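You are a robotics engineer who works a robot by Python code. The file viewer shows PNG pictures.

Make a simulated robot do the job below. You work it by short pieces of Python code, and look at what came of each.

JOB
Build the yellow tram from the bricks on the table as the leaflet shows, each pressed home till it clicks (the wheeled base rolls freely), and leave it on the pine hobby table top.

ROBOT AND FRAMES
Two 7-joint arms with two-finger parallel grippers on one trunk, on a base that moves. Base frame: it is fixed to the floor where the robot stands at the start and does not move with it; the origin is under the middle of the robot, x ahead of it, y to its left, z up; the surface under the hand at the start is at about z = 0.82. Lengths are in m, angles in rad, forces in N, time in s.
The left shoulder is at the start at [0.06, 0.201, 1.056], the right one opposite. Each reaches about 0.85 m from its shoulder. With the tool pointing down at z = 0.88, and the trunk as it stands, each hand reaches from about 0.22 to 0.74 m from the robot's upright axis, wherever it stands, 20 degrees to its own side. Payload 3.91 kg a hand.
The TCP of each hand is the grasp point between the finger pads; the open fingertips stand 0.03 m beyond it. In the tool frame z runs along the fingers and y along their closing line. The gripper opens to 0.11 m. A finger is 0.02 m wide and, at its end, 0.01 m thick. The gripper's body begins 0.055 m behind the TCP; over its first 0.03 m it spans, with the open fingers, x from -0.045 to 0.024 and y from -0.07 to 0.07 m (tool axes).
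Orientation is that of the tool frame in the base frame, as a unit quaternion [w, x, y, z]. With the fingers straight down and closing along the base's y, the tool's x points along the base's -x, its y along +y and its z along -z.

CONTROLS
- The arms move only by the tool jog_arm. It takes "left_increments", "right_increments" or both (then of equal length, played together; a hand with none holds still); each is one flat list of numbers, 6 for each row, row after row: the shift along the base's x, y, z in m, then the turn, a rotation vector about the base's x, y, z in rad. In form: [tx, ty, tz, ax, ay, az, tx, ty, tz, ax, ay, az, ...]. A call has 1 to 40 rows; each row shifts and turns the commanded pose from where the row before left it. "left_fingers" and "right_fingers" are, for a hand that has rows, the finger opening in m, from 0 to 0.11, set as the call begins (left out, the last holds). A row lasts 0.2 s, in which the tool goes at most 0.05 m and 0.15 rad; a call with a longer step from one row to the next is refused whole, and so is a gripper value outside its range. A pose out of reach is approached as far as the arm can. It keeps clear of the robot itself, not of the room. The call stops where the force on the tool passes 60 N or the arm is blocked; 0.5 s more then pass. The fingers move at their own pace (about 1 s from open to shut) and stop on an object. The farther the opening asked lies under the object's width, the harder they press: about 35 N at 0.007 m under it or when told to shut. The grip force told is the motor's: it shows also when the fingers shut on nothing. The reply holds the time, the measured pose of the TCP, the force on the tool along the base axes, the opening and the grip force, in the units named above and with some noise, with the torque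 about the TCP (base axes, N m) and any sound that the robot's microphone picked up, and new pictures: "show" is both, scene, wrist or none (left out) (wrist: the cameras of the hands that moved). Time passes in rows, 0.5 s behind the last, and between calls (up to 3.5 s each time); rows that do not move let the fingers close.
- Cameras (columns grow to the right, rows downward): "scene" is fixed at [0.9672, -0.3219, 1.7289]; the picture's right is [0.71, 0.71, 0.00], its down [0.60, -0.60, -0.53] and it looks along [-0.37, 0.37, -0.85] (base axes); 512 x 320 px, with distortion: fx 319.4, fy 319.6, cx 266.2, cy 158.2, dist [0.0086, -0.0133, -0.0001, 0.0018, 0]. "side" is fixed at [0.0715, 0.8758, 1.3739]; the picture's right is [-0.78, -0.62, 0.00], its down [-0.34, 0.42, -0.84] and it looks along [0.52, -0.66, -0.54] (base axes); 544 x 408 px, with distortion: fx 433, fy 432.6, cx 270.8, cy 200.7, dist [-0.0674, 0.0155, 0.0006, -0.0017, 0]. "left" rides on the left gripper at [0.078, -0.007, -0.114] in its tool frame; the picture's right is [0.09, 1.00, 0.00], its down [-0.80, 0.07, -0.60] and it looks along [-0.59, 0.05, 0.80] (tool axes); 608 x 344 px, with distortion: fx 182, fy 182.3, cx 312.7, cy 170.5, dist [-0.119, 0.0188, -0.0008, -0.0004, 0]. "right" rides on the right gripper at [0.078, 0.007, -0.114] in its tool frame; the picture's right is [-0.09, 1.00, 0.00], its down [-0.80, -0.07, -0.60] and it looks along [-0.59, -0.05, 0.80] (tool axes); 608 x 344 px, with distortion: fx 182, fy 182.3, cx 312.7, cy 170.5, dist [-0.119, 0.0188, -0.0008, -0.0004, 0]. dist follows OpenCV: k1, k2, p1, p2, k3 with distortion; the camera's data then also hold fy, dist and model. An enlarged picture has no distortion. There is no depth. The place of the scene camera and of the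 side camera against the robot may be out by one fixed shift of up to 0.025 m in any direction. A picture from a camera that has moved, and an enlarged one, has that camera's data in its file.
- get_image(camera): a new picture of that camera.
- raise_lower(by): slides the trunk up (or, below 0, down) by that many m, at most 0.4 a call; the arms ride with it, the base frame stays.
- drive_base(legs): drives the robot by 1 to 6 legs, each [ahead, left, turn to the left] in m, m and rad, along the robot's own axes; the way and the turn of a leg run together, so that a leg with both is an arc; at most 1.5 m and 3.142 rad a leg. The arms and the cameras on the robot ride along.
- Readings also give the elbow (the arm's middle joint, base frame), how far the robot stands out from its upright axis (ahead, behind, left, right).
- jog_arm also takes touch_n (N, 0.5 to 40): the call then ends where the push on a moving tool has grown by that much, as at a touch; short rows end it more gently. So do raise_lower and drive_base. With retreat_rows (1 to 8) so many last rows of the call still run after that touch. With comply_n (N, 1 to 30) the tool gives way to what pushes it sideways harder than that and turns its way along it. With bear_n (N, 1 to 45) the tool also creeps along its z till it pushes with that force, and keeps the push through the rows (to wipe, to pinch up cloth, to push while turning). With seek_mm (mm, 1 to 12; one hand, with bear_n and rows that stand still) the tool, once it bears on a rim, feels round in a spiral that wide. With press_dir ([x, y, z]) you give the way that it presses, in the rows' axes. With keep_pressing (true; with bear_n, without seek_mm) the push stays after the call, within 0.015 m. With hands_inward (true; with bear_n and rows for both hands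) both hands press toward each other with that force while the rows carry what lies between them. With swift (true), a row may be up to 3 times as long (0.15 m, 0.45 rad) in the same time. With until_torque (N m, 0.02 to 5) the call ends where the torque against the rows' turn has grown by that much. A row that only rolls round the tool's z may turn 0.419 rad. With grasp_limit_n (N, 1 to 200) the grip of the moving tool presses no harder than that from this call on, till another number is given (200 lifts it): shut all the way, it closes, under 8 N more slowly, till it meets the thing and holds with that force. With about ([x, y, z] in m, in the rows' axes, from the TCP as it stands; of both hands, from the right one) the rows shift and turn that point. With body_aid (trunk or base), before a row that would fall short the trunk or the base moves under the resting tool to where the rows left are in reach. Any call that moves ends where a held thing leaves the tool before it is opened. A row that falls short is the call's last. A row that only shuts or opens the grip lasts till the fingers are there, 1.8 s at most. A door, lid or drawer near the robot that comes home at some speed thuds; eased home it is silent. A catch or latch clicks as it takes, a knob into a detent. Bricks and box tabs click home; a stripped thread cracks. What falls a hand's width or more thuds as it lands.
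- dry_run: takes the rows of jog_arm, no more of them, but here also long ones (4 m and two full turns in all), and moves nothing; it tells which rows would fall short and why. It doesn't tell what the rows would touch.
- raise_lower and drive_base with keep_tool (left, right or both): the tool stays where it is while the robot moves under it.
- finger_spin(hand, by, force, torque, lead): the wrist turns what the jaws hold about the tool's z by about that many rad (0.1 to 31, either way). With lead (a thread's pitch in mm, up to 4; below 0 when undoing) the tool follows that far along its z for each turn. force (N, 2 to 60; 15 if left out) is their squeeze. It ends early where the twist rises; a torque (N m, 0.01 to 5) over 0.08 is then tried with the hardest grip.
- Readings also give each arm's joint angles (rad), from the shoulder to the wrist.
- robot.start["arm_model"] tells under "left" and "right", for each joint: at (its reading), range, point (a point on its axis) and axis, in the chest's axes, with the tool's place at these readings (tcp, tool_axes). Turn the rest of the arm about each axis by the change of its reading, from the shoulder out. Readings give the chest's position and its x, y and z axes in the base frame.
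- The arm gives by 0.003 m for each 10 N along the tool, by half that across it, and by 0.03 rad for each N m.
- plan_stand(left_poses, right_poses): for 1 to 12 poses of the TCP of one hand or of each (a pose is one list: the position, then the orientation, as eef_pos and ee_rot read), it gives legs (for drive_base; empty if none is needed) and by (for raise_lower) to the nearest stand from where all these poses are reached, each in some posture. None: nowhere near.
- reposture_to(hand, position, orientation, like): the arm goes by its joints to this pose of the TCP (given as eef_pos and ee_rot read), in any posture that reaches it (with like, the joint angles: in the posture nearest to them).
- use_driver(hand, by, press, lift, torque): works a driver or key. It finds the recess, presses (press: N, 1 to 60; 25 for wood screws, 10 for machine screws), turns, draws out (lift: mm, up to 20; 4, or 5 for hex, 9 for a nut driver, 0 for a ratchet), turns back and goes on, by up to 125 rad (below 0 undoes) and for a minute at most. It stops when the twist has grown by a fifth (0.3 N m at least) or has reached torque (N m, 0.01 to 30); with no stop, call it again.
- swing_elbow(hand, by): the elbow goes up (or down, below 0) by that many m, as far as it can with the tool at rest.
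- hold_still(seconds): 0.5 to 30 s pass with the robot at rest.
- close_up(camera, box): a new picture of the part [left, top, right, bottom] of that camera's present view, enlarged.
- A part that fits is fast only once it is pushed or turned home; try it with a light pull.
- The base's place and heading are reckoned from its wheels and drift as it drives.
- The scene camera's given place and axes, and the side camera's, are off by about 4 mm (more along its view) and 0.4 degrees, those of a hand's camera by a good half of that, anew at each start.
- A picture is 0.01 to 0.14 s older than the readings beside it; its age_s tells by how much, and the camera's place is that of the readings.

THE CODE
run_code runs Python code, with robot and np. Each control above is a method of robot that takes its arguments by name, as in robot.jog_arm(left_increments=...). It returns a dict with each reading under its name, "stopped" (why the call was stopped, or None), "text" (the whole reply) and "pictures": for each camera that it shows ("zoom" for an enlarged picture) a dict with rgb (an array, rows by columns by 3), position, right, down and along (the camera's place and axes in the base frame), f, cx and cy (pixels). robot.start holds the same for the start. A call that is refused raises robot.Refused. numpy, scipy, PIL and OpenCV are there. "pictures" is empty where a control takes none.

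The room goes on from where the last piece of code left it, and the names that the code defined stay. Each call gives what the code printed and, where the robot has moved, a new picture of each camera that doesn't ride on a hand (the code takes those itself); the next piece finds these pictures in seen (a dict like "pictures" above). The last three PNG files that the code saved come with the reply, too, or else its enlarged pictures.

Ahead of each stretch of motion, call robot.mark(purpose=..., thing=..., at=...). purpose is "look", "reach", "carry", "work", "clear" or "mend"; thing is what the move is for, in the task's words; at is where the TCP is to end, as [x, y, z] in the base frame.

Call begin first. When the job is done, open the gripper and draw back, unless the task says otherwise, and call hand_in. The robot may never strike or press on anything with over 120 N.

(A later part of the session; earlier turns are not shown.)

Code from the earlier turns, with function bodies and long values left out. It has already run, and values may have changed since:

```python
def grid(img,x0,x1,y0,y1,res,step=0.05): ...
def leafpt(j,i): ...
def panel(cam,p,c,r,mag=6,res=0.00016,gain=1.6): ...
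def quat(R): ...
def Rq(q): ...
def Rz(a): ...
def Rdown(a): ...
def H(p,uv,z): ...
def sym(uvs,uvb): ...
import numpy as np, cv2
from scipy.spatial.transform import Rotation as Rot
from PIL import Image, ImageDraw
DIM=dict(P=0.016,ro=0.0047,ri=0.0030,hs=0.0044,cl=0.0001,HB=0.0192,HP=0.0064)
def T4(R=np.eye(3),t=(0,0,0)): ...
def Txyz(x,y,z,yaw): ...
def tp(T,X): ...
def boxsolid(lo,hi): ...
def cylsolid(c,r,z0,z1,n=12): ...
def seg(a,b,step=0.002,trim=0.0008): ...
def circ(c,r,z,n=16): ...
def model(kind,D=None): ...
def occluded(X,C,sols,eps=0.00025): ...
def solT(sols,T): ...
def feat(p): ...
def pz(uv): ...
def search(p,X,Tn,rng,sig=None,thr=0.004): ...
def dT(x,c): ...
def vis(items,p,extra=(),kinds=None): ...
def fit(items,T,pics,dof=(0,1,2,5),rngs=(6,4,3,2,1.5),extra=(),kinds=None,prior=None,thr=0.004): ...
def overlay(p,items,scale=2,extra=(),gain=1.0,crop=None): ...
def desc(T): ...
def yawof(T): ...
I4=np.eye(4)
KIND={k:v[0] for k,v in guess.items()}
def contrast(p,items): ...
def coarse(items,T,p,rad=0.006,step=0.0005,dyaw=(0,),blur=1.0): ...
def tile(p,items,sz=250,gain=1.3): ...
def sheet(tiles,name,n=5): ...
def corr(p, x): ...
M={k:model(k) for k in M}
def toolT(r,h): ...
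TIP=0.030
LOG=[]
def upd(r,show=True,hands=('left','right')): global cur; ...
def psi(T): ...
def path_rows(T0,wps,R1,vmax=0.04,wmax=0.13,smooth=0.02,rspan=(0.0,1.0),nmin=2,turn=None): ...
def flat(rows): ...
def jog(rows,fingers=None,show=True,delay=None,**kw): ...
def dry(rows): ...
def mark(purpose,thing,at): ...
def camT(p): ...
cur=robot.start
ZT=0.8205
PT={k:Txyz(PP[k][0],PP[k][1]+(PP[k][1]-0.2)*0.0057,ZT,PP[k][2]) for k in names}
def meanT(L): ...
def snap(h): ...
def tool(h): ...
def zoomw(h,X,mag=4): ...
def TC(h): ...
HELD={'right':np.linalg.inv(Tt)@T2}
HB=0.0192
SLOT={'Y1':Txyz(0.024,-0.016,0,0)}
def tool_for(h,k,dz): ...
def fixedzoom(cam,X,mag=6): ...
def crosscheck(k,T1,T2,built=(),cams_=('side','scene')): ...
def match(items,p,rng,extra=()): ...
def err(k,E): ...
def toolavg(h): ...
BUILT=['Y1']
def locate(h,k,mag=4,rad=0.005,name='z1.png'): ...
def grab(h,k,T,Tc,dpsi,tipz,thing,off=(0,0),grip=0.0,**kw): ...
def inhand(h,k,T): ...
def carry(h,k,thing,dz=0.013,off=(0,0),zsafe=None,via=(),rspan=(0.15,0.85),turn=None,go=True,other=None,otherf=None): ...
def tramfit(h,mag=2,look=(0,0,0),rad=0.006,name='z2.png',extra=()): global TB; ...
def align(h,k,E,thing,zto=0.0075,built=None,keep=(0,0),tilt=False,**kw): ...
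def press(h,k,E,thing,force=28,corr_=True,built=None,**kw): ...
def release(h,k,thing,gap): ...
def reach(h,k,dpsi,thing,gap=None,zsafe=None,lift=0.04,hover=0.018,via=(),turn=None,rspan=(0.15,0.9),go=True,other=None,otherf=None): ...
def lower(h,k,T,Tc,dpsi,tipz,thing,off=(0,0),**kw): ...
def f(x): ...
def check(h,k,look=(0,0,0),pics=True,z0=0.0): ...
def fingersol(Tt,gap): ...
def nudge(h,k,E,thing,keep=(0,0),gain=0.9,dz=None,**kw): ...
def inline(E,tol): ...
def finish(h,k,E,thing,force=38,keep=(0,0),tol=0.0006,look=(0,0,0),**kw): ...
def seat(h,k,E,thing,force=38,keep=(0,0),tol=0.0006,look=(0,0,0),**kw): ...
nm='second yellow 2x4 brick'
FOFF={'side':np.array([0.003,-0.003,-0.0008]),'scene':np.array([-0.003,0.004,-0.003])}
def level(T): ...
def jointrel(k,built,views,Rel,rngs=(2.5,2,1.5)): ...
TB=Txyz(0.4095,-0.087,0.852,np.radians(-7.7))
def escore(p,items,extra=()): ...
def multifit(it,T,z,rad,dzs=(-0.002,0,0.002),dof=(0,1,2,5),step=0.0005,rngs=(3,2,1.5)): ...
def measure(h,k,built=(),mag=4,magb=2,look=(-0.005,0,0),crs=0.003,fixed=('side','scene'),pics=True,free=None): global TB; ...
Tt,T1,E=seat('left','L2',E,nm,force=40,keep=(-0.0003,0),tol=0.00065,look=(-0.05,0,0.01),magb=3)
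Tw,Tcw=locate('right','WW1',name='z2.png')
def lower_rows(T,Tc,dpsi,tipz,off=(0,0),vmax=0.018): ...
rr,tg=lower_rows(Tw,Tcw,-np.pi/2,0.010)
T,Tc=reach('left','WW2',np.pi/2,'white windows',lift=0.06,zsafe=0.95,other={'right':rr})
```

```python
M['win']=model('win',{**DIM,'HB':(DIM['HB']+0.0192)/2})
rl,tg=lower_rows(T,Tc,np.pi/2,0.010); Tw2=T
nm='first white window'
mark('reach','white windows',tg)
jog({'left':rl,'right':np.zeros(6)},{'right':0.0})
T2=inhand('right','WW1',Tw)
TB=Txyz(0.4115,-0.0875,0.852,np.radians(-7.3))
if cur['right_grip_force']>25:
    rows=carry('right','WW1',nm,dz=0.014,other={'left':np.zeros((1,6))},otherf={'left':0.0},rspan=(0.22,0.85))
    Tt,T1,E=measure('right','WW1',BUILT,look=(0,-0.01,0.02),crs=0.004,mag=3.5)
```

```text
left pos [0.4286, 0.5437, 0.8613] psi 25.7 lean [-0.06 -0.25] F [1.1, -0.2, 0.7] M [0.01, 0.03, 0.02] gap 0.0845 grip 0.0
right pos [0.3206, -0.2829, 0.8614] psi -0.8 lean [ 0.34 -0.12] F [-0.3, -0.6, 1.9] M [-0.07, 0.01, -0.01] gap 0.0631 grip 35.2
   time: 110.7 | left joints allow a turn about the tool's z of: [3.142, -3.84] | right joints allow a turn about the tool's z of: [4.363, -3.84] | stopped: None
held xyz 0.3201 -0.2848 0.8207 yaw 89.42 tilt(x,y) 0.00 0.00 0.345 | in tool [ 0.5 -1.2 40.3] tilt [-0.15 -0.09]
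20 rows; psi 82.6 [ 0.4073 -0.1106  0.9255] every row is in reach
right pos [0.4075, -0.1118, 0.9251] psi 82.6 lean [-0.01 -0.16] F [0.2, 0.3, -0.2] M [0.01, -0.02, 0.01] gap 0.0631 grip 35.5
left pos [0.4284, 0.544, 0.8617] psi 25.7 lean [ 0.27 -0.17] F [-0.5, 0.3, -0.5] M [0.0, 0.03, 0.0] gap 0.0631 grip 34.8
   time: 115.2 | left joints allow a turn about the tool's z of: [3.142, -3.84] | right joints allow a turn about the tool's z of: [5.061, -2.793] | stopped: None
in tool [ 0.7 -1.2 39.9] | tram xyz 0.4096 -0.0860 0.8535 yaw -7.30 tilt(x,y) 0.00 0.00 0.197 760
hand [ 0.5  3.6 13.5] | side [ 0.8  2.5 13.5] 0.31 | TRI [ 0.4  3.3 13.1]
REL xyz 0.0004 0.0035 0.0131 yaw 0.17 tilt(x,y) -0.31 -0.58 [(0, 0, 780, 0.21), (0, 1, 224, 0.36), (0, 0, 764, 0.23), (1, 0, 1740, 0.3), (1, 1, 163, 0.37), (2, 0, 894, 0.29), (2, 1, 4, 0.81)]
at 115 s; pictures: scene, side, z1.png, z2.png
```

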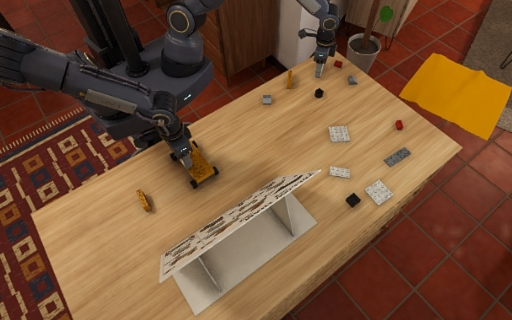

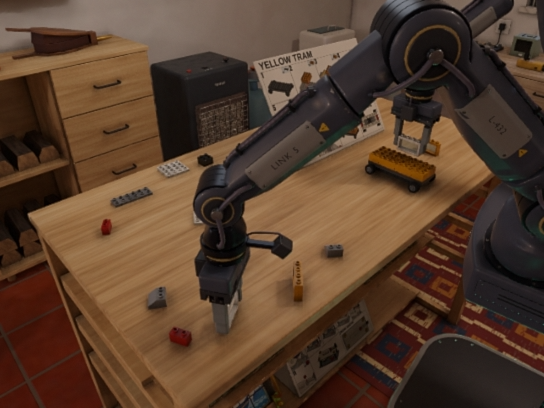

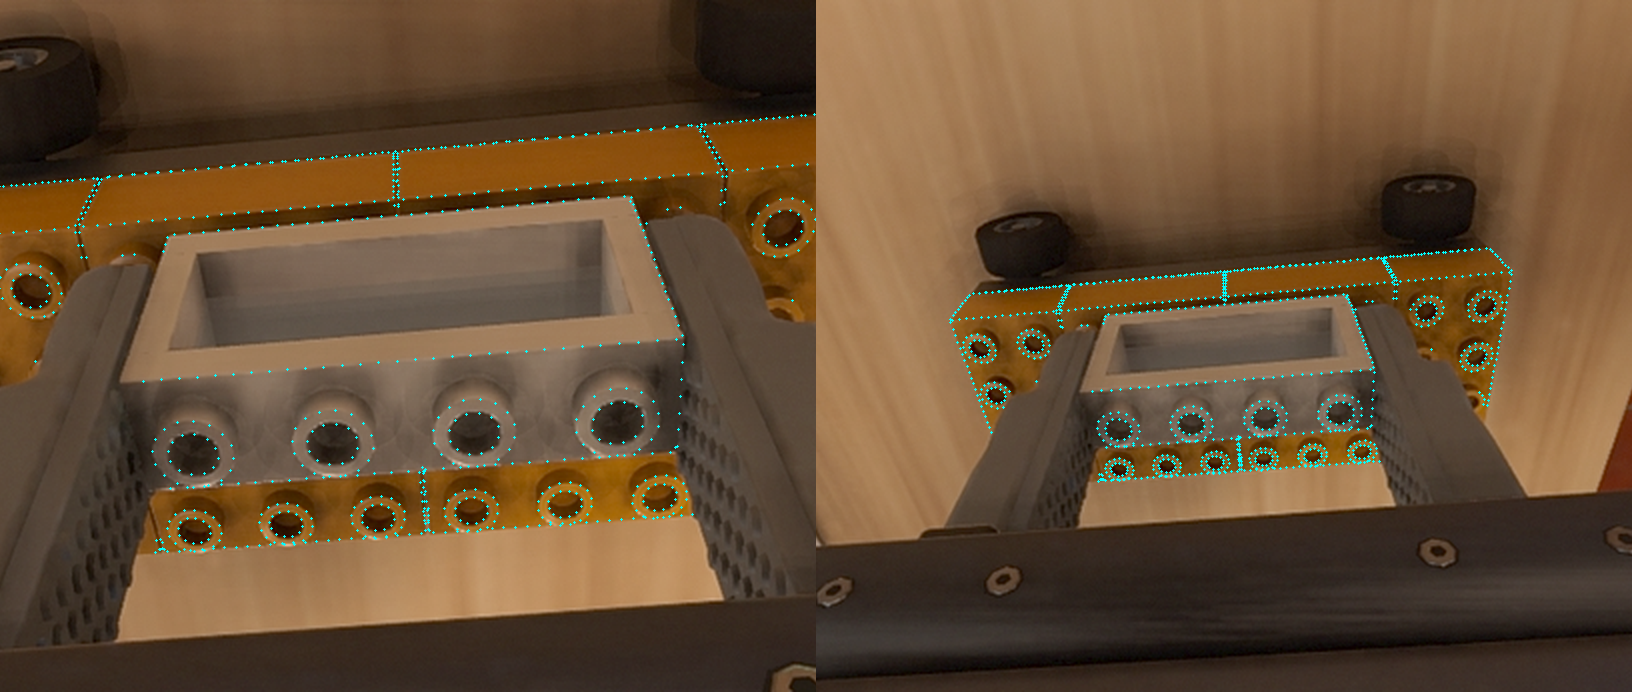

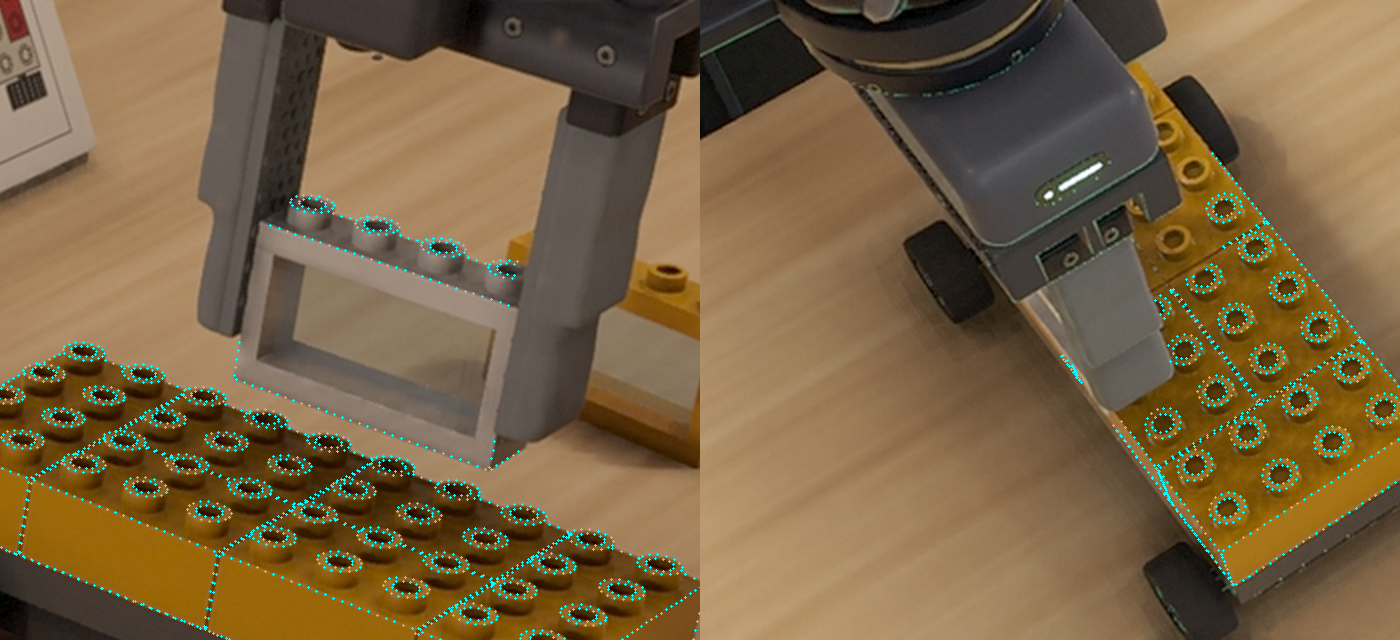

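```python
Tt,T1,E=seat('right','WW1',E,nm,force=35,tol=0.00065,look=(0,-0.01,0.02),mag=3.5,fixed=('side',))
```

```text
right pos [0.4077, -0.1087, 0.9202] psi 82.5 lean [-0.01 -0.16] F [-0.2, 0.4, -0.7] M [0.0, 0.01, 0.01] gap 0.0631 grip 35.0
   time: 116.1 | right joints allow a turn about the tool's z of: [5.061, -2.793] | stopped: None
in tool [ 0.8 -1.1 39.9] | tram xyz 0.4105 -0.0875 0.8536 yaw -7.34 tilt(x,y) 0.00 0.00 0.203 793
hand [ 0.1 -0.   8.7] | side [-0.2  0.   8.7] 0.35 | TRI [-0.  -0.1  8.7]
REL xyz -0.0001 -0.0000 0.0087 yaw 0.13 tilt(x,y) -0.28 -0.49 [(0, 0, 813, 0.21), (0, 1, 227, 0.31), (0, 0, 792, 0.23), (1, 0, 1701, 0.31), (1, 1, 153, 0.35)]
right pos [0.4087, -0.1088, 0.9103] psi 82.6 lean [ 0.36 -0.75] F [0.5, -1.8, 2.1] M [-0.02, -0.03, -0.02] gap 0.0631 grip 35.1
   time: 118.6 | right joints allow a turn about the tool's z of: [5.061, -2.793] | heard: click | stopped in row 10 (right hand): the force on the tool changed by as much as was asked; the commanded pose now lies on the row's line, as far along as the tool got | stopped: stopped in row 10 (right hand): the force on the tool changed by as much as was asked; the commanded pose now lies on the row's line, as far along as the tool got
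in tool [ 0.8 -1.  39.7] | tram xyz 0.4101 -0.0876 0.8515 yaw -7.03 tilt(x,y) 0.00 0.00 0.202 838
hand [0.2 0.2 0.5] | side [ 0.2 -0.4  0.5] 0.31 | TRI [ 0.1 -0.   0.3]
REL xyz 0.0001 0.0001 0.0003 yaw 0.11 tilt(x,y) -0.10 -0.71 [(0, 0, 859, 0.26), (0, 1, 228, 0.33), (0, 0, 837, 0.24), (1, 0, 1567, 0.31), (1, 1, 145, 0.31)]
at 119 s; pictures: scene, side, z1.png, z2.png
```

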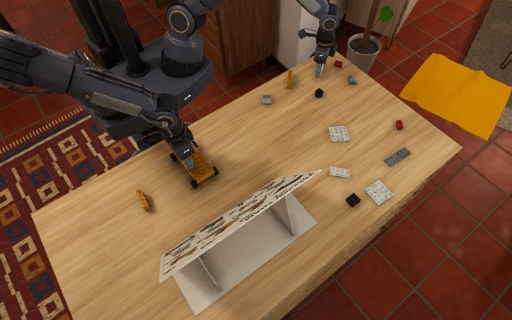

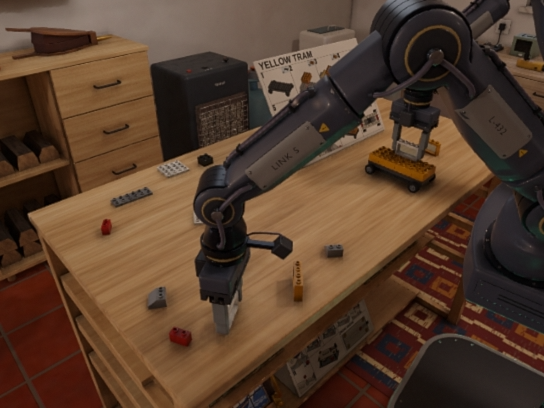

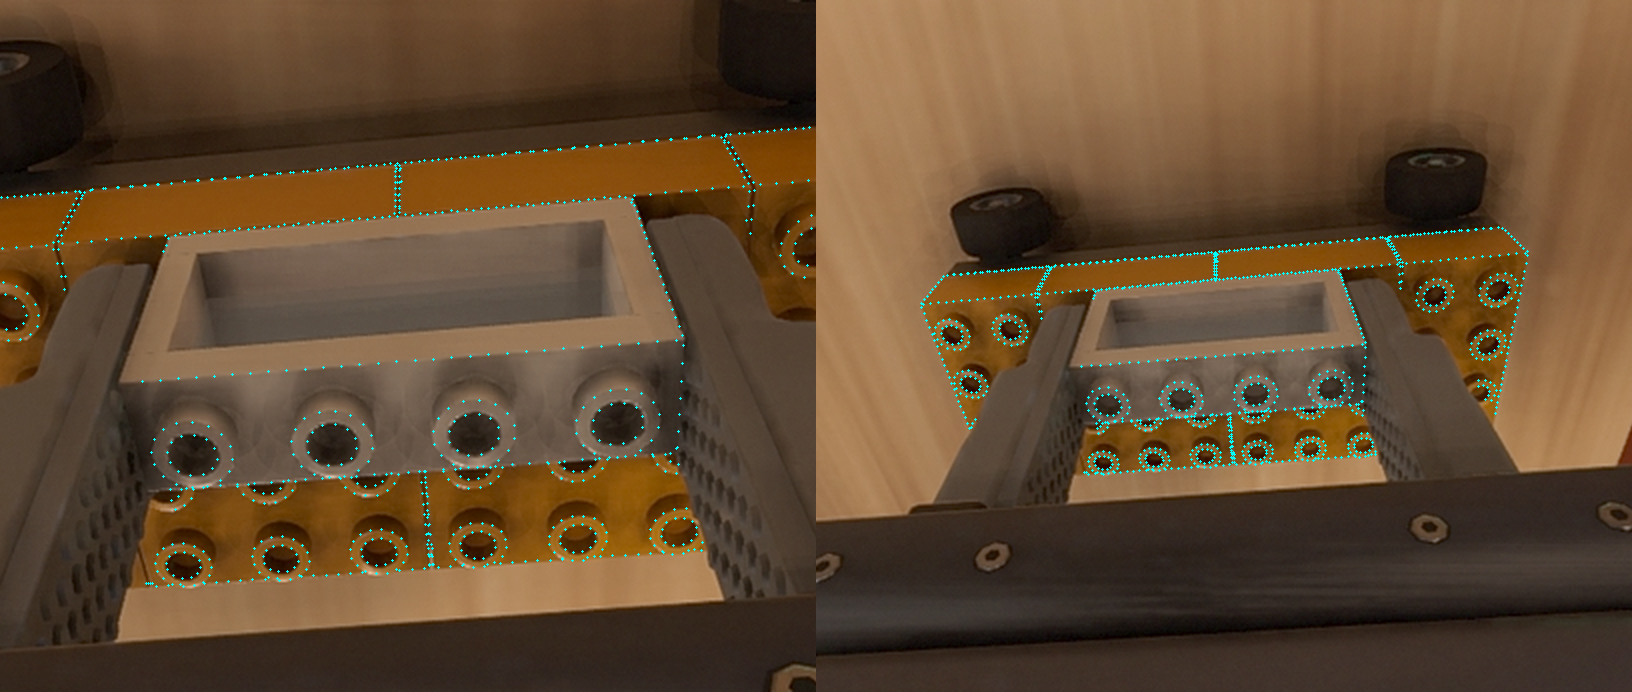

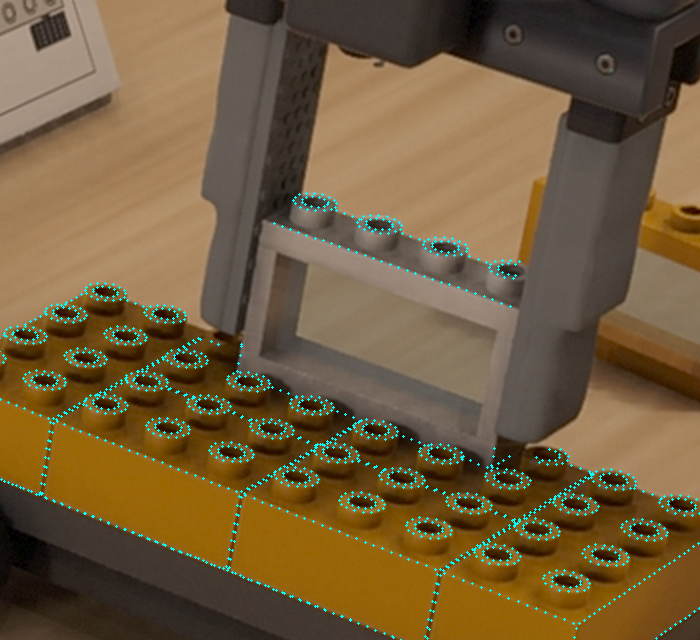

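```python
T2=inhand('left','WW2',Tw2)
release('right','WW1',nm,0.084)
def reach_rows(h,k,dpsi,zsafe=None,lift=0.04,hover=0.018,via=(),turn=None,rspan=(0.15,0.9)):
    Tt=toolavg(h); p0=Tt[:3,3]; g=PT[k]; m=M[KIND[k]]
    hv=np.array([g[0,3],g[1,3],ZT+m['H']+0.0043+hover+TIP]); zs=zsafe if zsafe is not None else p0[2]+lift
    z2=max(hv[2]+0.03,min(zs,0.93))
    return path_rows(Tt,[[p0[0],p0[1],zs]]+list(via)+[[hv[0],hv[1],z2],hv],Rdown(yawof(g)+dpsi),smooth=0.012,rspan=rspan,turn=turn)
rr=reach_rows('right','YW1',np.pi/2,lift=0.05)
nm='second white window'
TB=Txyz(0.410,-0.0875,0.852,np.radians(-7.4))
rows=carry('left','WW2',nm,dz=0.014,other={'right':rr},rspan=(0.12,0.88))
Tt,T1,E=measure('left','WW2',BUILT,look=(0,0.01,0.02),crs=0.004,mag=3.5)
```

```text
held xyz 0.4279 0.5419 0.8212 yaw -64.25 tilt(x,y) 0.00 0.00 0.229 | in tool [-1.5 -1.  40.9] tilt [-0.08 -0.29]
30 rows; psi -97.5 [ 0.4143 -0.0624  0.9261] every row is in reach
left pos [0.4157, -0.0618, 0.9266] psi -97.4 lean [-0.09 -0.08] F [-0.4, 0.0, -0.9] M [-0.04, -0.01, 0.0] gap 0.0631 grip 34.9
right pos [0.4109, -0.2787, 0.9103] psi 75.6 lean [-0.32  0.04] F [0.0, 0.1, -0.6] M [-0.06, -0.01, 0.0] gap 0.0838 grip 0.1
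   time: 125.6 | left joints allow a turn about the tool's z of: [2.618, -4.712] | right joints allow a turn about the tool's z of: [5.411, -2.269] | stopped: None
in tool [-1.3 -1.  40.8] | tram xyz 0.4103 -0.0859 0.8519 yaw -7.82 tilt(x,y) 0.00 0.00 0.318 695
hand [-1.1  1.3 14.1] | side [-0.9  1.6 14.1] 0.30 | TRI [-1.   1.4 14.1]
REL xyz -0.0009 0.0012 0.0142 yaw 0.61 tilt(x,y) 0.16 -0.07 [(0, 0, 709, 0.28), (0, 1, 215, 0.31), (0, 0, 684, 0.32), (1, 0, 1323, 0.31), (1, 1, 165, 0.39), (2, 0, 1530, 0.23), (2, 1, 28, 0.77)]
at 126 s; pictures: scene, side, z1.png, z2.png
```

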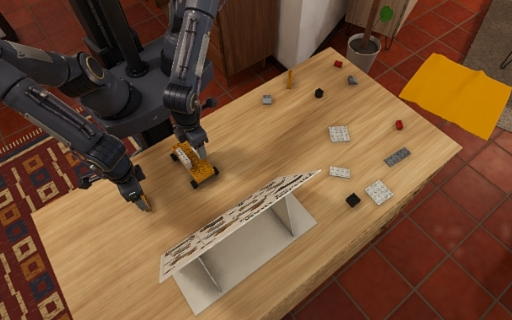

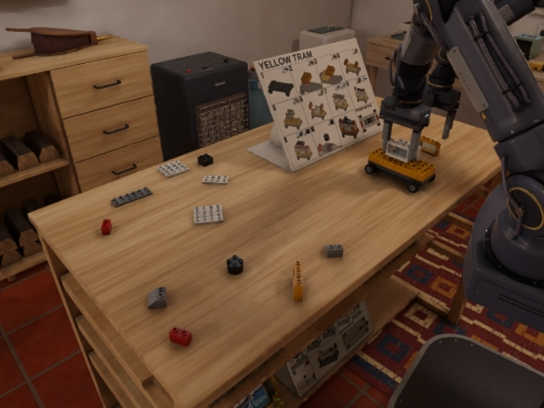

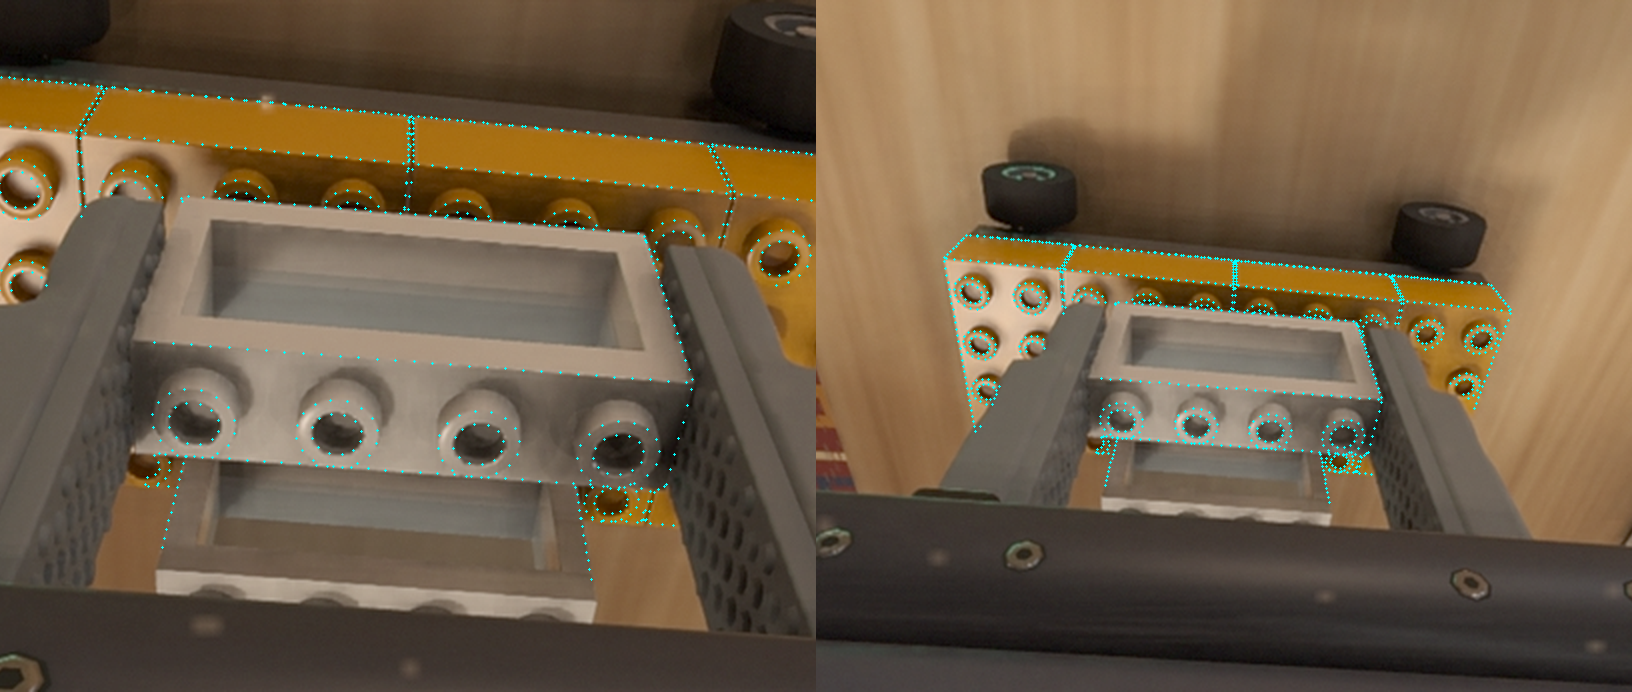

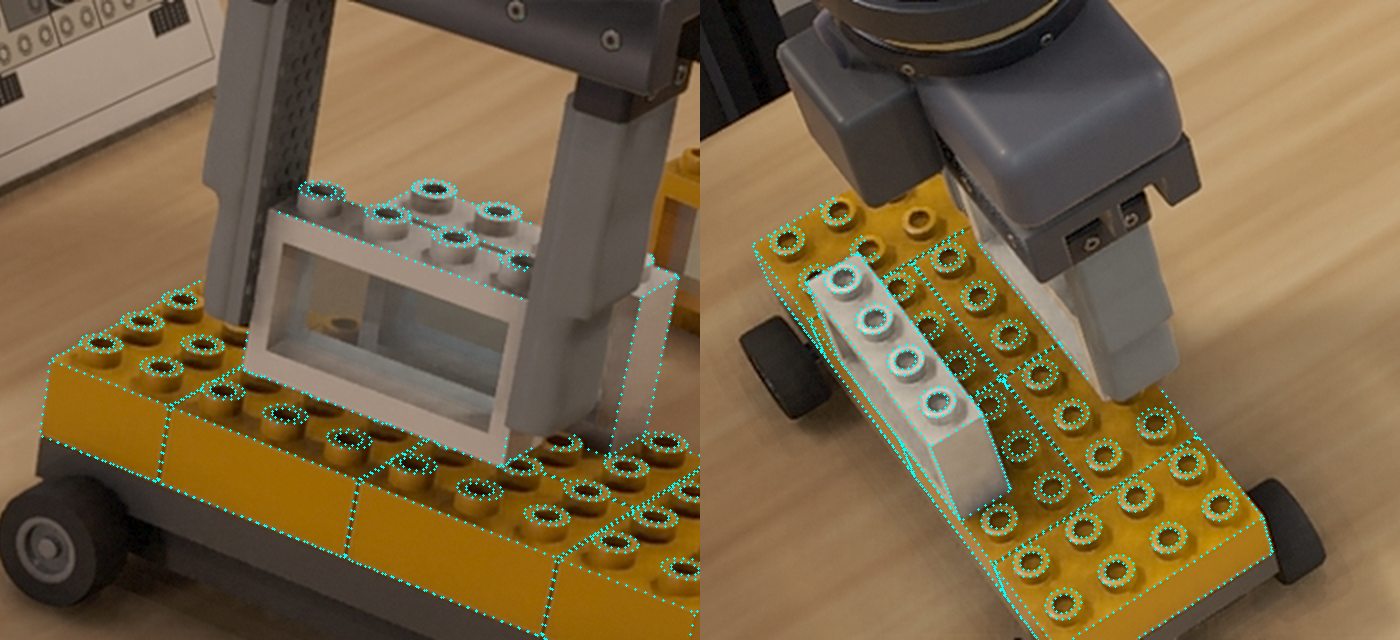

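```python
Tt,T1,E=seat('left','WW2',E,nm,force=35,tol=0.00065,look=(0,0.01,0.02),mag=3.5,fixed=('side',))
```

```text
left pos [0.4147, -0.0601, 0.9192] psi -97.9 lean [-0.09 -0.08] F [-0.3, -0.1, -0.7] M [-0.04, -0.01, -0.02] gap 0.0631 grip 34.9
   time: 126.5 | left joints allow a turn about the tool's z of: [2.618, -4.887] | stopped: None
in tool [-1.3 -1.  40.8] | tram xyz 0.4112 -0.0867 0.8536 yaw -7.80 tilt(x,y) 0.00 0.00 0.274 622
hand [1.1 0.3 8.3] | side [1.3 0.2 8.3] 0.32 | TRI [1.1 0.4 8.2]
REL xyz 0.0013 0.0002 0.0083 yaw 0.09 tilt(x,y) 0.10 -0.14 [(0, 0, 639, 0.28), (0, 1, 219, 0.33), (0, 0, 614, 0.3), (1, 0, 1215, 0.31), (1, 1, 168, 0.34)]
left pos [0.4142, -0.0591, 0.9186] psi -97.9 lean [-0.09 -0.08] F [0.6, -0.5, -1.4] M [0.0, -0.04, -0.02] gap 0.0631 grip 34.9
   time: 127.1 | left joints allow a turn about the tool's z of: [2.618, -4.887] | stopped: None
in tool [-1.3 -1.  40.7] | tram xyz 0.4099 -0.0851 0.8527 yaw -7.82 tilt(x,y) 0.00 0.00 0.296 618
hand [-0.2 -0.4  6.9] | side [ 0.1 -0.6  6.9] 0.25 | TRI [-0.2 -0.2  6.7]
REL xyz -0.0000 -0.0006 0.0069 yaw 0.08 tilt(x,y) 0.08 -0.08 [(0, 0, 624, 0.26), (0, 1, 218, 0.34), (0, 0, 611, 0.32), (1, 0, 1167, 0.28), (1, 1, 166, 0.29)]
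left pos [0.4154, -0.062, 0.916] psi -98.0 lean [-0.25 -0.06] F [-0.7, -0.7, 1.5] M [0.01, -0.01, 0.02] gap 0.0631 grip 35.5
   time: 129.7 | left joints allow a turn about the tool's z of: [2.618, -4.887] | stopped in row 11 (left hand): the force on the tool changed by as much as was asked; the commanded pose now lies on the row's line, as far along as the tool got | stopped: stopped in row 11 (left hand): the force on the tool changed by as much as was asked; the commanded pose now lies on the row's line, as far along as the tool got
in tool [-1.1 -1.1 40.5] | tram xyz 0.4098 -0.0858 0.8527 yaw -7.75 tilt(x,y) 0.00 0.00 0.306 633
hand [-1.1  1.6  4.5] | side [-0.6  1.1  4.5] 0.24 | TRI [-1.1  1.9  4.1]
REL xyz -0.0010 0.0015 0.0043 yaw 0.02 tilt(x,y) -0.08 0.33 [(0, 0, 640, 0.3), (0, 1, 217, 0.32), (0, 0, 627, 0.3), (1, 0, 1138, 0.28), (1, 1, 170, 0.3)]
at 130 s; pictures: scene, side, z1.png, z2.png
```

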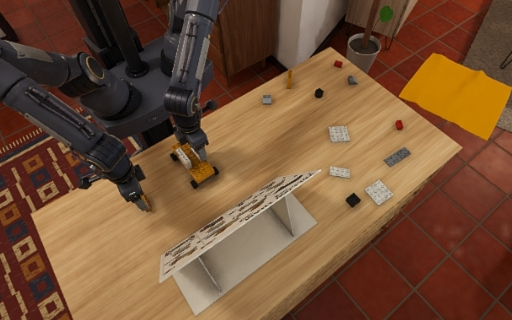

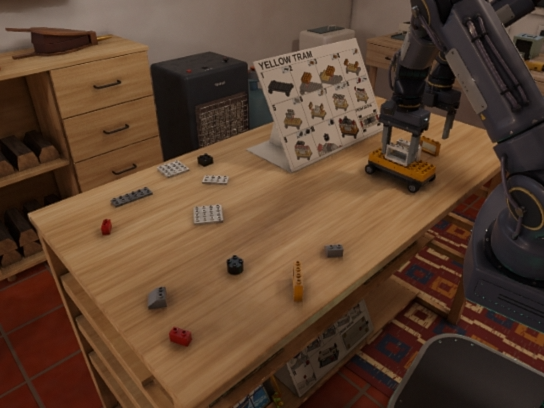

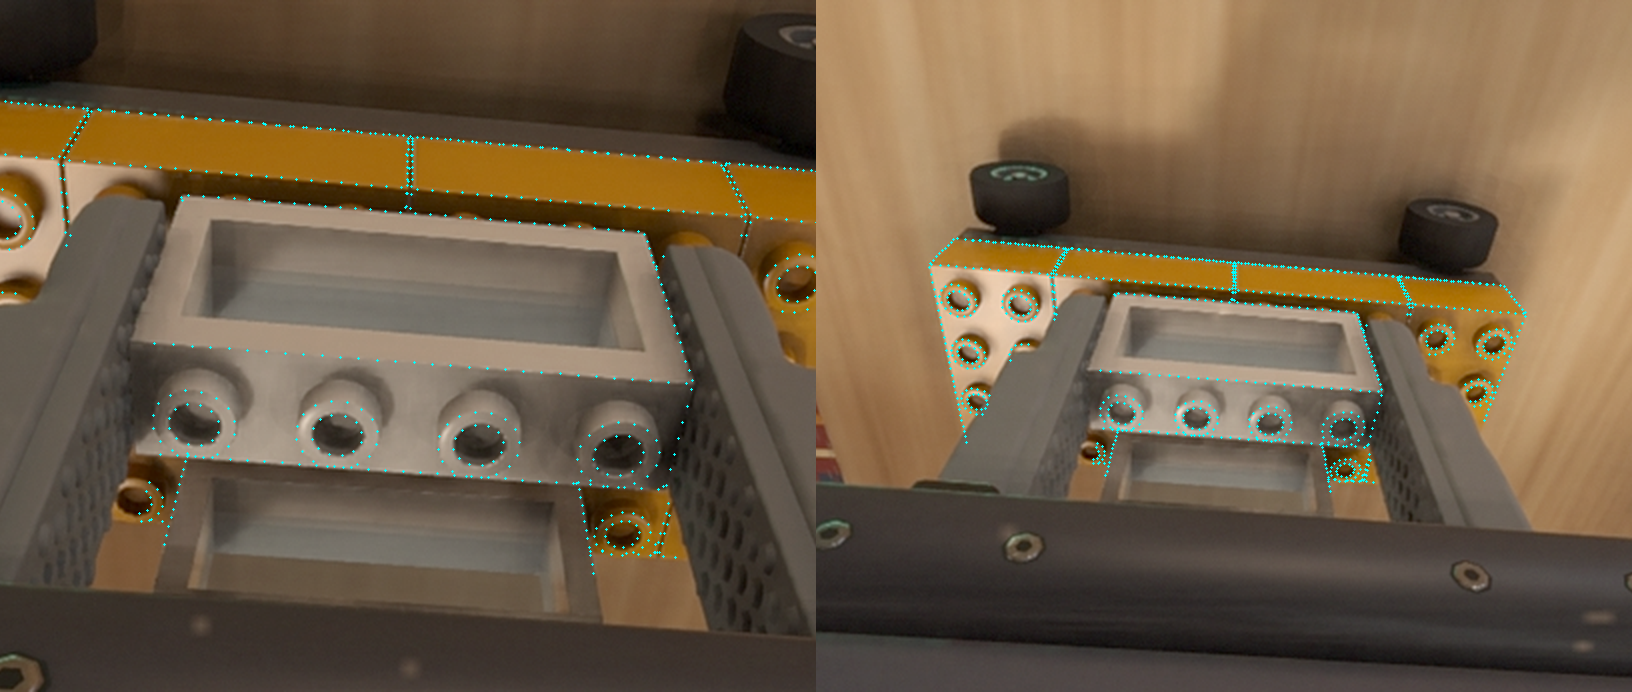

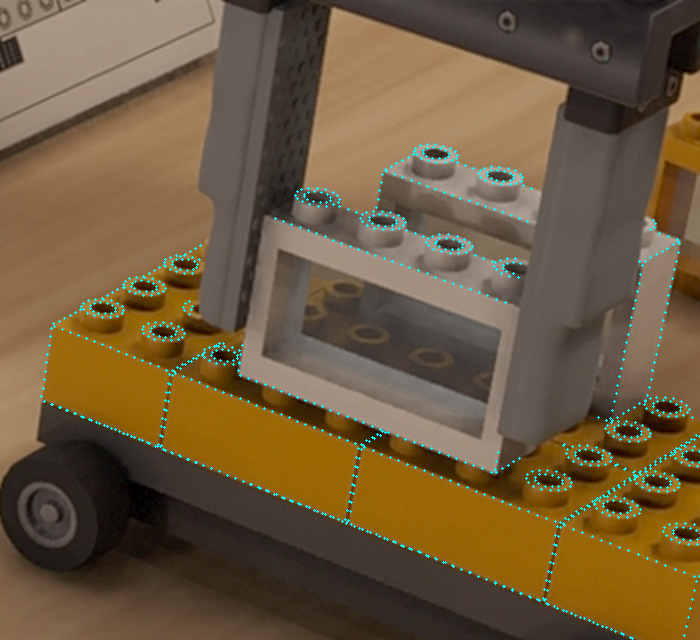

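```python
for L in LOG:
    if 'left_joint angles' in L and (79<L['time']<87 or 98<L['time']<104 or 125<L['time']):
        print(L['time'],L['left_joint angles'],L['left_eef_pos'],L['left_ee_rot'],L['chest position'],L['chest axes'][2],L['robot x, y, heading'],L['left_elbow'])
AM=robot.start['arm_model']
def FK(h,q,C=None,CA_=None,joints=False):
    a=AM[h]; T=np.eye(4); pts=[]; axs=[]
    for j in range(7):
        ax=np.array(a['axis'][j]); ax/=np.linalg.norm(ax); pt=np.array(a['point'][j])
        pts.append(tp(T,pt)); axs.append(T[:3,:3]@ax)
        R=Rot.from_rotvec(ax*(q[j]-a['at'][j])).as_matrix(); T=T@T4(R,pt-R@pt)
    Tt=T@T4(np.array(a['tool_axes']).T,a['tcp'])
    Tch=T4(np.array(cur['chest axes']).T if CA_ is None else CA_,cur['chest position'] if C is None else C)
    if joints: return Tch@Tt,tp(Tch,np.array(pts)),np.array(axs)@Tch[:3,:3].T
    return Tch@Tt
Tf,pts,axs=FK('left',cur['left_joint angles'],joints=True); print(Tf[:3,3],cur['left_eef_pos'])
J=np.vstack([np.cross(axs,Tf[:3,3]-pts).T,axs.T]); print(np.round(J,3))
```

```text
80.0 [-0.632, 1.051, 0.019, 1.332, -0.363, 1.016, 0.752] [0.4687, -0.09, 0.9039] [0.0, 0.062, 0.998, 0.002] [0.0035, 0.0128, 1.0589] [0.0017, 0.0121, 0.9999] [0.0028, 0.0003, 0.002] [0.2981, 0.0953, 1.2731]
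81.0 [-0.632, 1.066, 0.017, 1.333, -0.365, 1.0, 0.756] [0.4689, -0.0931, 0.8951] [-0.001, 0.062, 0.998, 0.001] [0.0036, 0.0128, 1.0589] [0.0018, 0.0121, 0.9999] [0.0028, 0.0003, 0.002] [0.2968, 0.0922, 1.2694]
81.7 [-0.63, 1.061, 0.016, 1.339, -0.365, 0.995, 0.754] [0.4672, -0.0911, 0.8948] [-0.001, 0.062, 0.998, 0.001] [0.0036, 0.0129, 1.0589] [0.0018, 0.0122, 0.9999] [0.0028, 0.0003, 0.002] [0.2983, 0.0932, 1.2722]
82.3 [-0.632, 1.063, 0.016, 1.34, -0.365, 0.993, 0.757] [0.4665, -0.0917, 0.8951] [-0.001, 0.062, 0.998, 0.001] [0.0036, 0.0128, 1.0589] [0.0018, 0.0121, 0.9999] [0.0028, 0.0003, 0.002] [0.299, 0.0973, 1.2691]
85.6 [-0.632, 1.075, 0.01, 1.337, -0.37, 0.977, 0.75] [0.4692, -0.094, 0.8887] [0.005, 0.066, 0.998, -0.001] [0.002, 0.0125, 1.0566] [0.0016, 0.0121, 0.9999] [0.0028, 0.0002, 0.002] [0.3007, 0.0886, 1.2664]
86.6 [-0.63, 1.075, 0.01, 1.34, -0.37, 0.974, 0.749] [0.4687, -0.0921, 0.8875] [0.004, 0.066, 0.998, -0.001] [0.0021, 0.0128, 1.0571] [0.0017, 0.0121, 0.9999] [0.0028, 0.0003, 0.002] [0.3002, 0.0921, 1.2667]
98.3 [-0.792, 0.864, 0.009, 1.792, -0.372, 0.777, 0.976] [0.3428, -0.0768, 0.8991] [0.002, 0.064, 0.998, -0.004] [0.0017, 0.0125, 1.058] [0.0014, 0.0122, 0.9999] [0.0028, 0.0003, 0.002] [0.2419, 0.1068, 1.3255]
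99.3 [-0.782, 0.874, 0.009, 1.787, -0.375, 0.77, 0.96] [0.3468, -0.0756, 0.895] [0.002, 0.069, 0.998, -0.004] [0.0017, 0.0125, 1.058] [0.0015, 0.0122, 0.9999] [0.0028, 0.0003, 0.002] [0.2424, 0.1061, 1.3233]
100.0 [-0.782, 0.878, 0.009, 1.784, -0.375, 0.768, 0.96] [0.3474, -0.0764, 0.8944] [0.002, 0.069, 0.998, -0.004] [0.0017, 0.0125, 1.058] [0.0014, 0.0122, 0.9999] [0.0028, 0.0003, 0.002] [0.2474, 0.1021, 1.3202]
103.2 [-0.785, 0.901, 0.0, 1.773, -0.375, 0.761, 0.962] [0.3499, -0.0787, 0.8862] [0.002, 0.067, 0.998, 0.001] [0.0016, 0.0124, 1.0576] [0.0013, 0.0122, 0.9999] [0.0028, 0.0002, 0.002] [0.245, 0.0961, 1.3169]
125.6 [-0.511, 0.89, 0.243, 1.593, -0.562, 0.998, -0.625] [0.4157, -0.0618, 0.9266] [0.0, 0.751, 0.66, -0.001] [0.0016, 0.0136, 1.0587] [0.002, 0.0122, 0.9999] [0.0028, 0.0003, 0.002] [0.292, 0.1545, 1.3016]
126.5 [-0.508, 0.894, 0.241, 1.607, -0.567, 0.979, -0.627] [0.4147, -0.0601, 0.9192] [0.0, 0.754, 0.657, -0.001] [0.0016, 0.0136, 1.0587] [0.002, 0.0122, 0.9999] [0.0028, 0.0003, 0.002] [0.2912, 0.156, 1.2963]
127.1 [-0.504, 0.897, 0.239, 1.604, -0.569, 0.977, -0.63] [0.4142, -0.0591, 0.9186] [0.0, 0.754, 0.657, -0.001] [0.0016, 0.0137, 1.0587] [0.002, 0.0123, 0.9999] [0.0028, 0.0003, 0.002] [0.2918, 0.1513, 1.2989]
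129.7 [-0.508, 0.908, 0.237, 1.597, -0.569, 0.977, -0.628] [0.4154, -0.062, 0.916] [-0.001, 0.754, 0.656, -0.002] [0.0014, 0.0136, 1.0584] [0.0017, 0.0123, 0.9999] [0.0028, 0.0002, 0.002] [0.2915, 0.1495, 1.295]
[ 0.41353983 -0.07391163  0.91429869] [0.4154, -0.062, 0.916]
[[ 0.209 -0.199 -0.216 -0.354 -0.15  -0.097 -0.   ]
 [ 0.333 -0.036 -0.349  0.176 -0.08   0.181 -0.   ]
 [-0.121 -0.424  0.136 -0.215 -0.001  0.002 -0.   ]
 [-0.     0.487 -0.689  0.599 -0.39   0.881  0.002]
 [ 0.341  0.821  0.15   0.669  0.724  0.472 -0.012]
 [ 0.94  -0.298 -0.709 -0.44   0.569  0.004  1.   ]]
at 130 s; pictures: none, as the robot has not moved
```

```python
def relift(h,k,E,thing,keep=(0,0),zto=0.007,**kw):
    d,dy=err(k,E); d=d+TB[:3,:3]@np.array([keep[0],keep[1],0]); Tt=toolT(cur,h); up=zto+0.002-E[2,3]
    if abs(dy)<np.radians(0.4): dy=0
    mark('mend',thing,Tt[:3,3]+[d[0],d[1],up-0.002])
    jog({h:[[0,0,up*0.7,0,0,0],[d[0],d[1],up*0.3,0,0,dy],[0,0,-0.002,0,0,0]]})
    return measure(h,k,BUILT,**kw)
def nudge(h,k,E,thing,keep=(0,0),gain=0.8,**kw):
    d,dy=err(k,E); d=d+TB[:3,:3]@np.array([keep[0],keep[1],0]); Tt=toolT(cur,h)
    dz=-np.clip(E[2,3]-0.0056,0,0.002)
    if abs(dy)<np.radians(0.45): dy=0
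    mark('carry',thing,Tt[:3,3]+[d[0],d[1],dz])
    jog({h:[[d[0]*gain,d[1]*gain,dz*0.3,0,0,dy],[0,0,dz*0.7,0,0,0]]})
    return measure(h,k,BUILT,**kw)
def finish(h,k,E,thing,force=38,keep=(0,0),tol=0.0006,look=(0,0,0),**kw):
    Tt=T1=None
    for i in range(2):
        if inline(E,tol) or E[2,3]<0.005: break
        Tt,T1,E=nudge(h,k,E,thing,keep=keep,look=look,pics=False,**kw)
    if not inline(E,tol):
        print('not yet in line'); return Tt,T1,E
    return press(h,k,E,thing,force=force,corr_=False,look=look,**kw)
def seat(h,k,E,thing,force=38,keep=(0,0),tol=0.0006,look=(0,0,0),zto=0.0088,**kw):
    Tt,T1,E=align(h,k,E,thing,keep=keep,look=look,pics=False,zto=zto,**kw)
    return finish(h,k,E,thing,force,keep,tol,look,**kw)
kw=dict(look=(0,0.01,0.02),mag=3.5,fixed=('side',))
Tt,T1,E=relift('left','WW2',E,nm,pics=False,**kw)
Tt,T1,E=finish('left','WW2',E,nm,force=35,**kw)
```

```text
left pos [0.4153, -0.0592, 0.9191] psi -98.0 lean [-0.25 -0.06] F [0.4, 0.9, 0.5] M [-0.03, -0.01, 0.0] gap 0.0631 grip 35.2
   time: 130.9 | left joints allow a turn about the tool's z of: [2.618, -4.887] | stopped: None
in tool [-1.2 -1.1 40.6] | tram xyz 0.4099 -0.0864 0.8531 yaw -7.83 tilt(x,y) 0.00 0.00 0.283 649
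hand [ 0.4 -1.2  6.5] | side [ 0.6 -1.6  6.5] 0.24 | TRI [ 0.4 -1.1  6.3]
REL xyz 0.0005 -0.0013 0.0064 yaw 0.07 tilt(x,y) -0.09 0.38 [(0, 0, 653, 0.27), (0, 1, 217, 0.31), (0, 0, 645, 0.31), (1, 0, 1155, 0.28), (1, 1, 170, 0.28)]
left pos [0.4149, -0.0595, 0.9167] psi -98.0 lean [-0.25 -0.06] F [-0.1, 0.4, -0.2] M [0.0, 0.0, -0.02] gap 0.0631 grip 34.9
   time: 132.3 | left joints allow a turn about the tool's z of: [2.618, -4.887] | stopped: None
in tool [-1.2 -1.1 40.6] | tram xyz 0.4107 -0.0859 0.8515 yaw -7.73 tilt(x,y) 0.00 0.00 0.313 647
hand [-0.5 -0.5  4.3] | side [-0.4 -0.9  4.3] 0.24 | TRI [-0.6 -0.4  4. ]
REL xyz -0.0003 -0.0007 0.0042 yaw 0.06 tilt(x,y) -0.11 0.42 [(0, 0, 664, 0.29), (0, 1, 217, 0.32), (0, 0, 645, 0.33), (1, 0, 1136, 0.28), (1, 1, 166, 0.26)]
not yet in line
at 132 s; pictures: scene, side, z1.png
```

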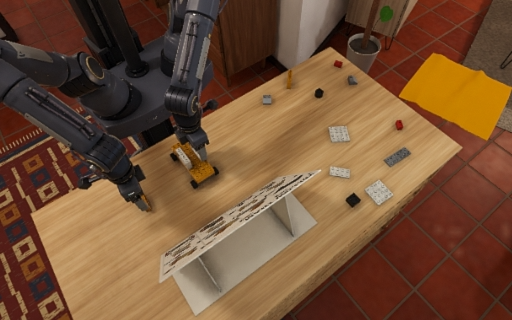

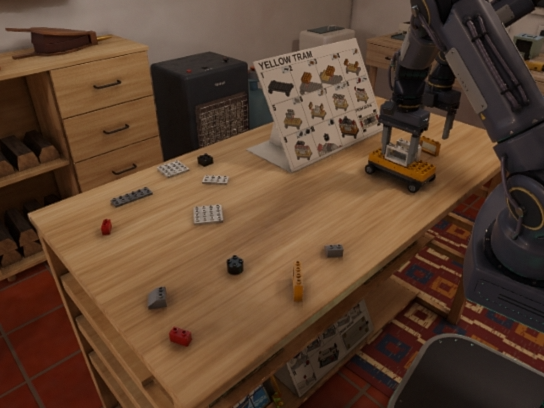

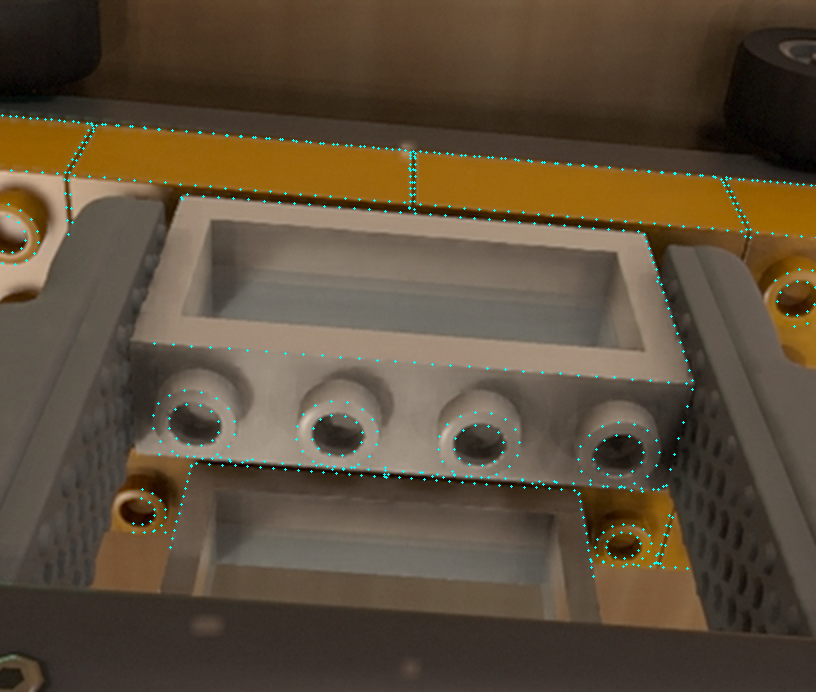

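```python
Tt,T1,E=press('left','WW2',E,nm,force=35,corr_=False,**kw)
```

```text
left pos [0.4162, -0.0614, 0.9118] psi -98.0 lean [-0.16  0.01] F [0.3, 0.7, 1.6] M [0.08, -0.06, 0.0] gap 0.0631 grip 34.9
   time: 135.2 | left joints allow a turn about the tool's z of: [2.618, -4.887] | heard: click | stopped in row 12 (left hand): the force on the tool changed by as much as was asked; the commanded pose now lies on the row's line, as far along as the tool got | stopped: stopped in row 12 (left hand): the force on the tool changed by as much as was asked; the commanded pose now lies on the row's line, as far along as the tool got
in tool [-1.3 -1.  40.5] | tram xyz 0.4125 -0.0862 0.8529 yaw -7.87 tilt(x,y) 0.00 0.00 0.291 671
hand [-0.3 -0.1  0.3] | side [ 0.  -0.5  0.3] 0.24 | TRI [-0.3  0.2 -0. ]
REL xyz -0.0001 -0.0001 0.0001 yaw 0.12 tilt(x,y) 0.01 0.37 [(0, 0, 706, 0.24), (0, 1, 220, 0.39), (0, 0, 677, 0.34), (1, 0, 1093, 0.29), (1, 1, 168, 0.28)]
at 135 s; pictures: scene, side, z1.png, z2.png
```

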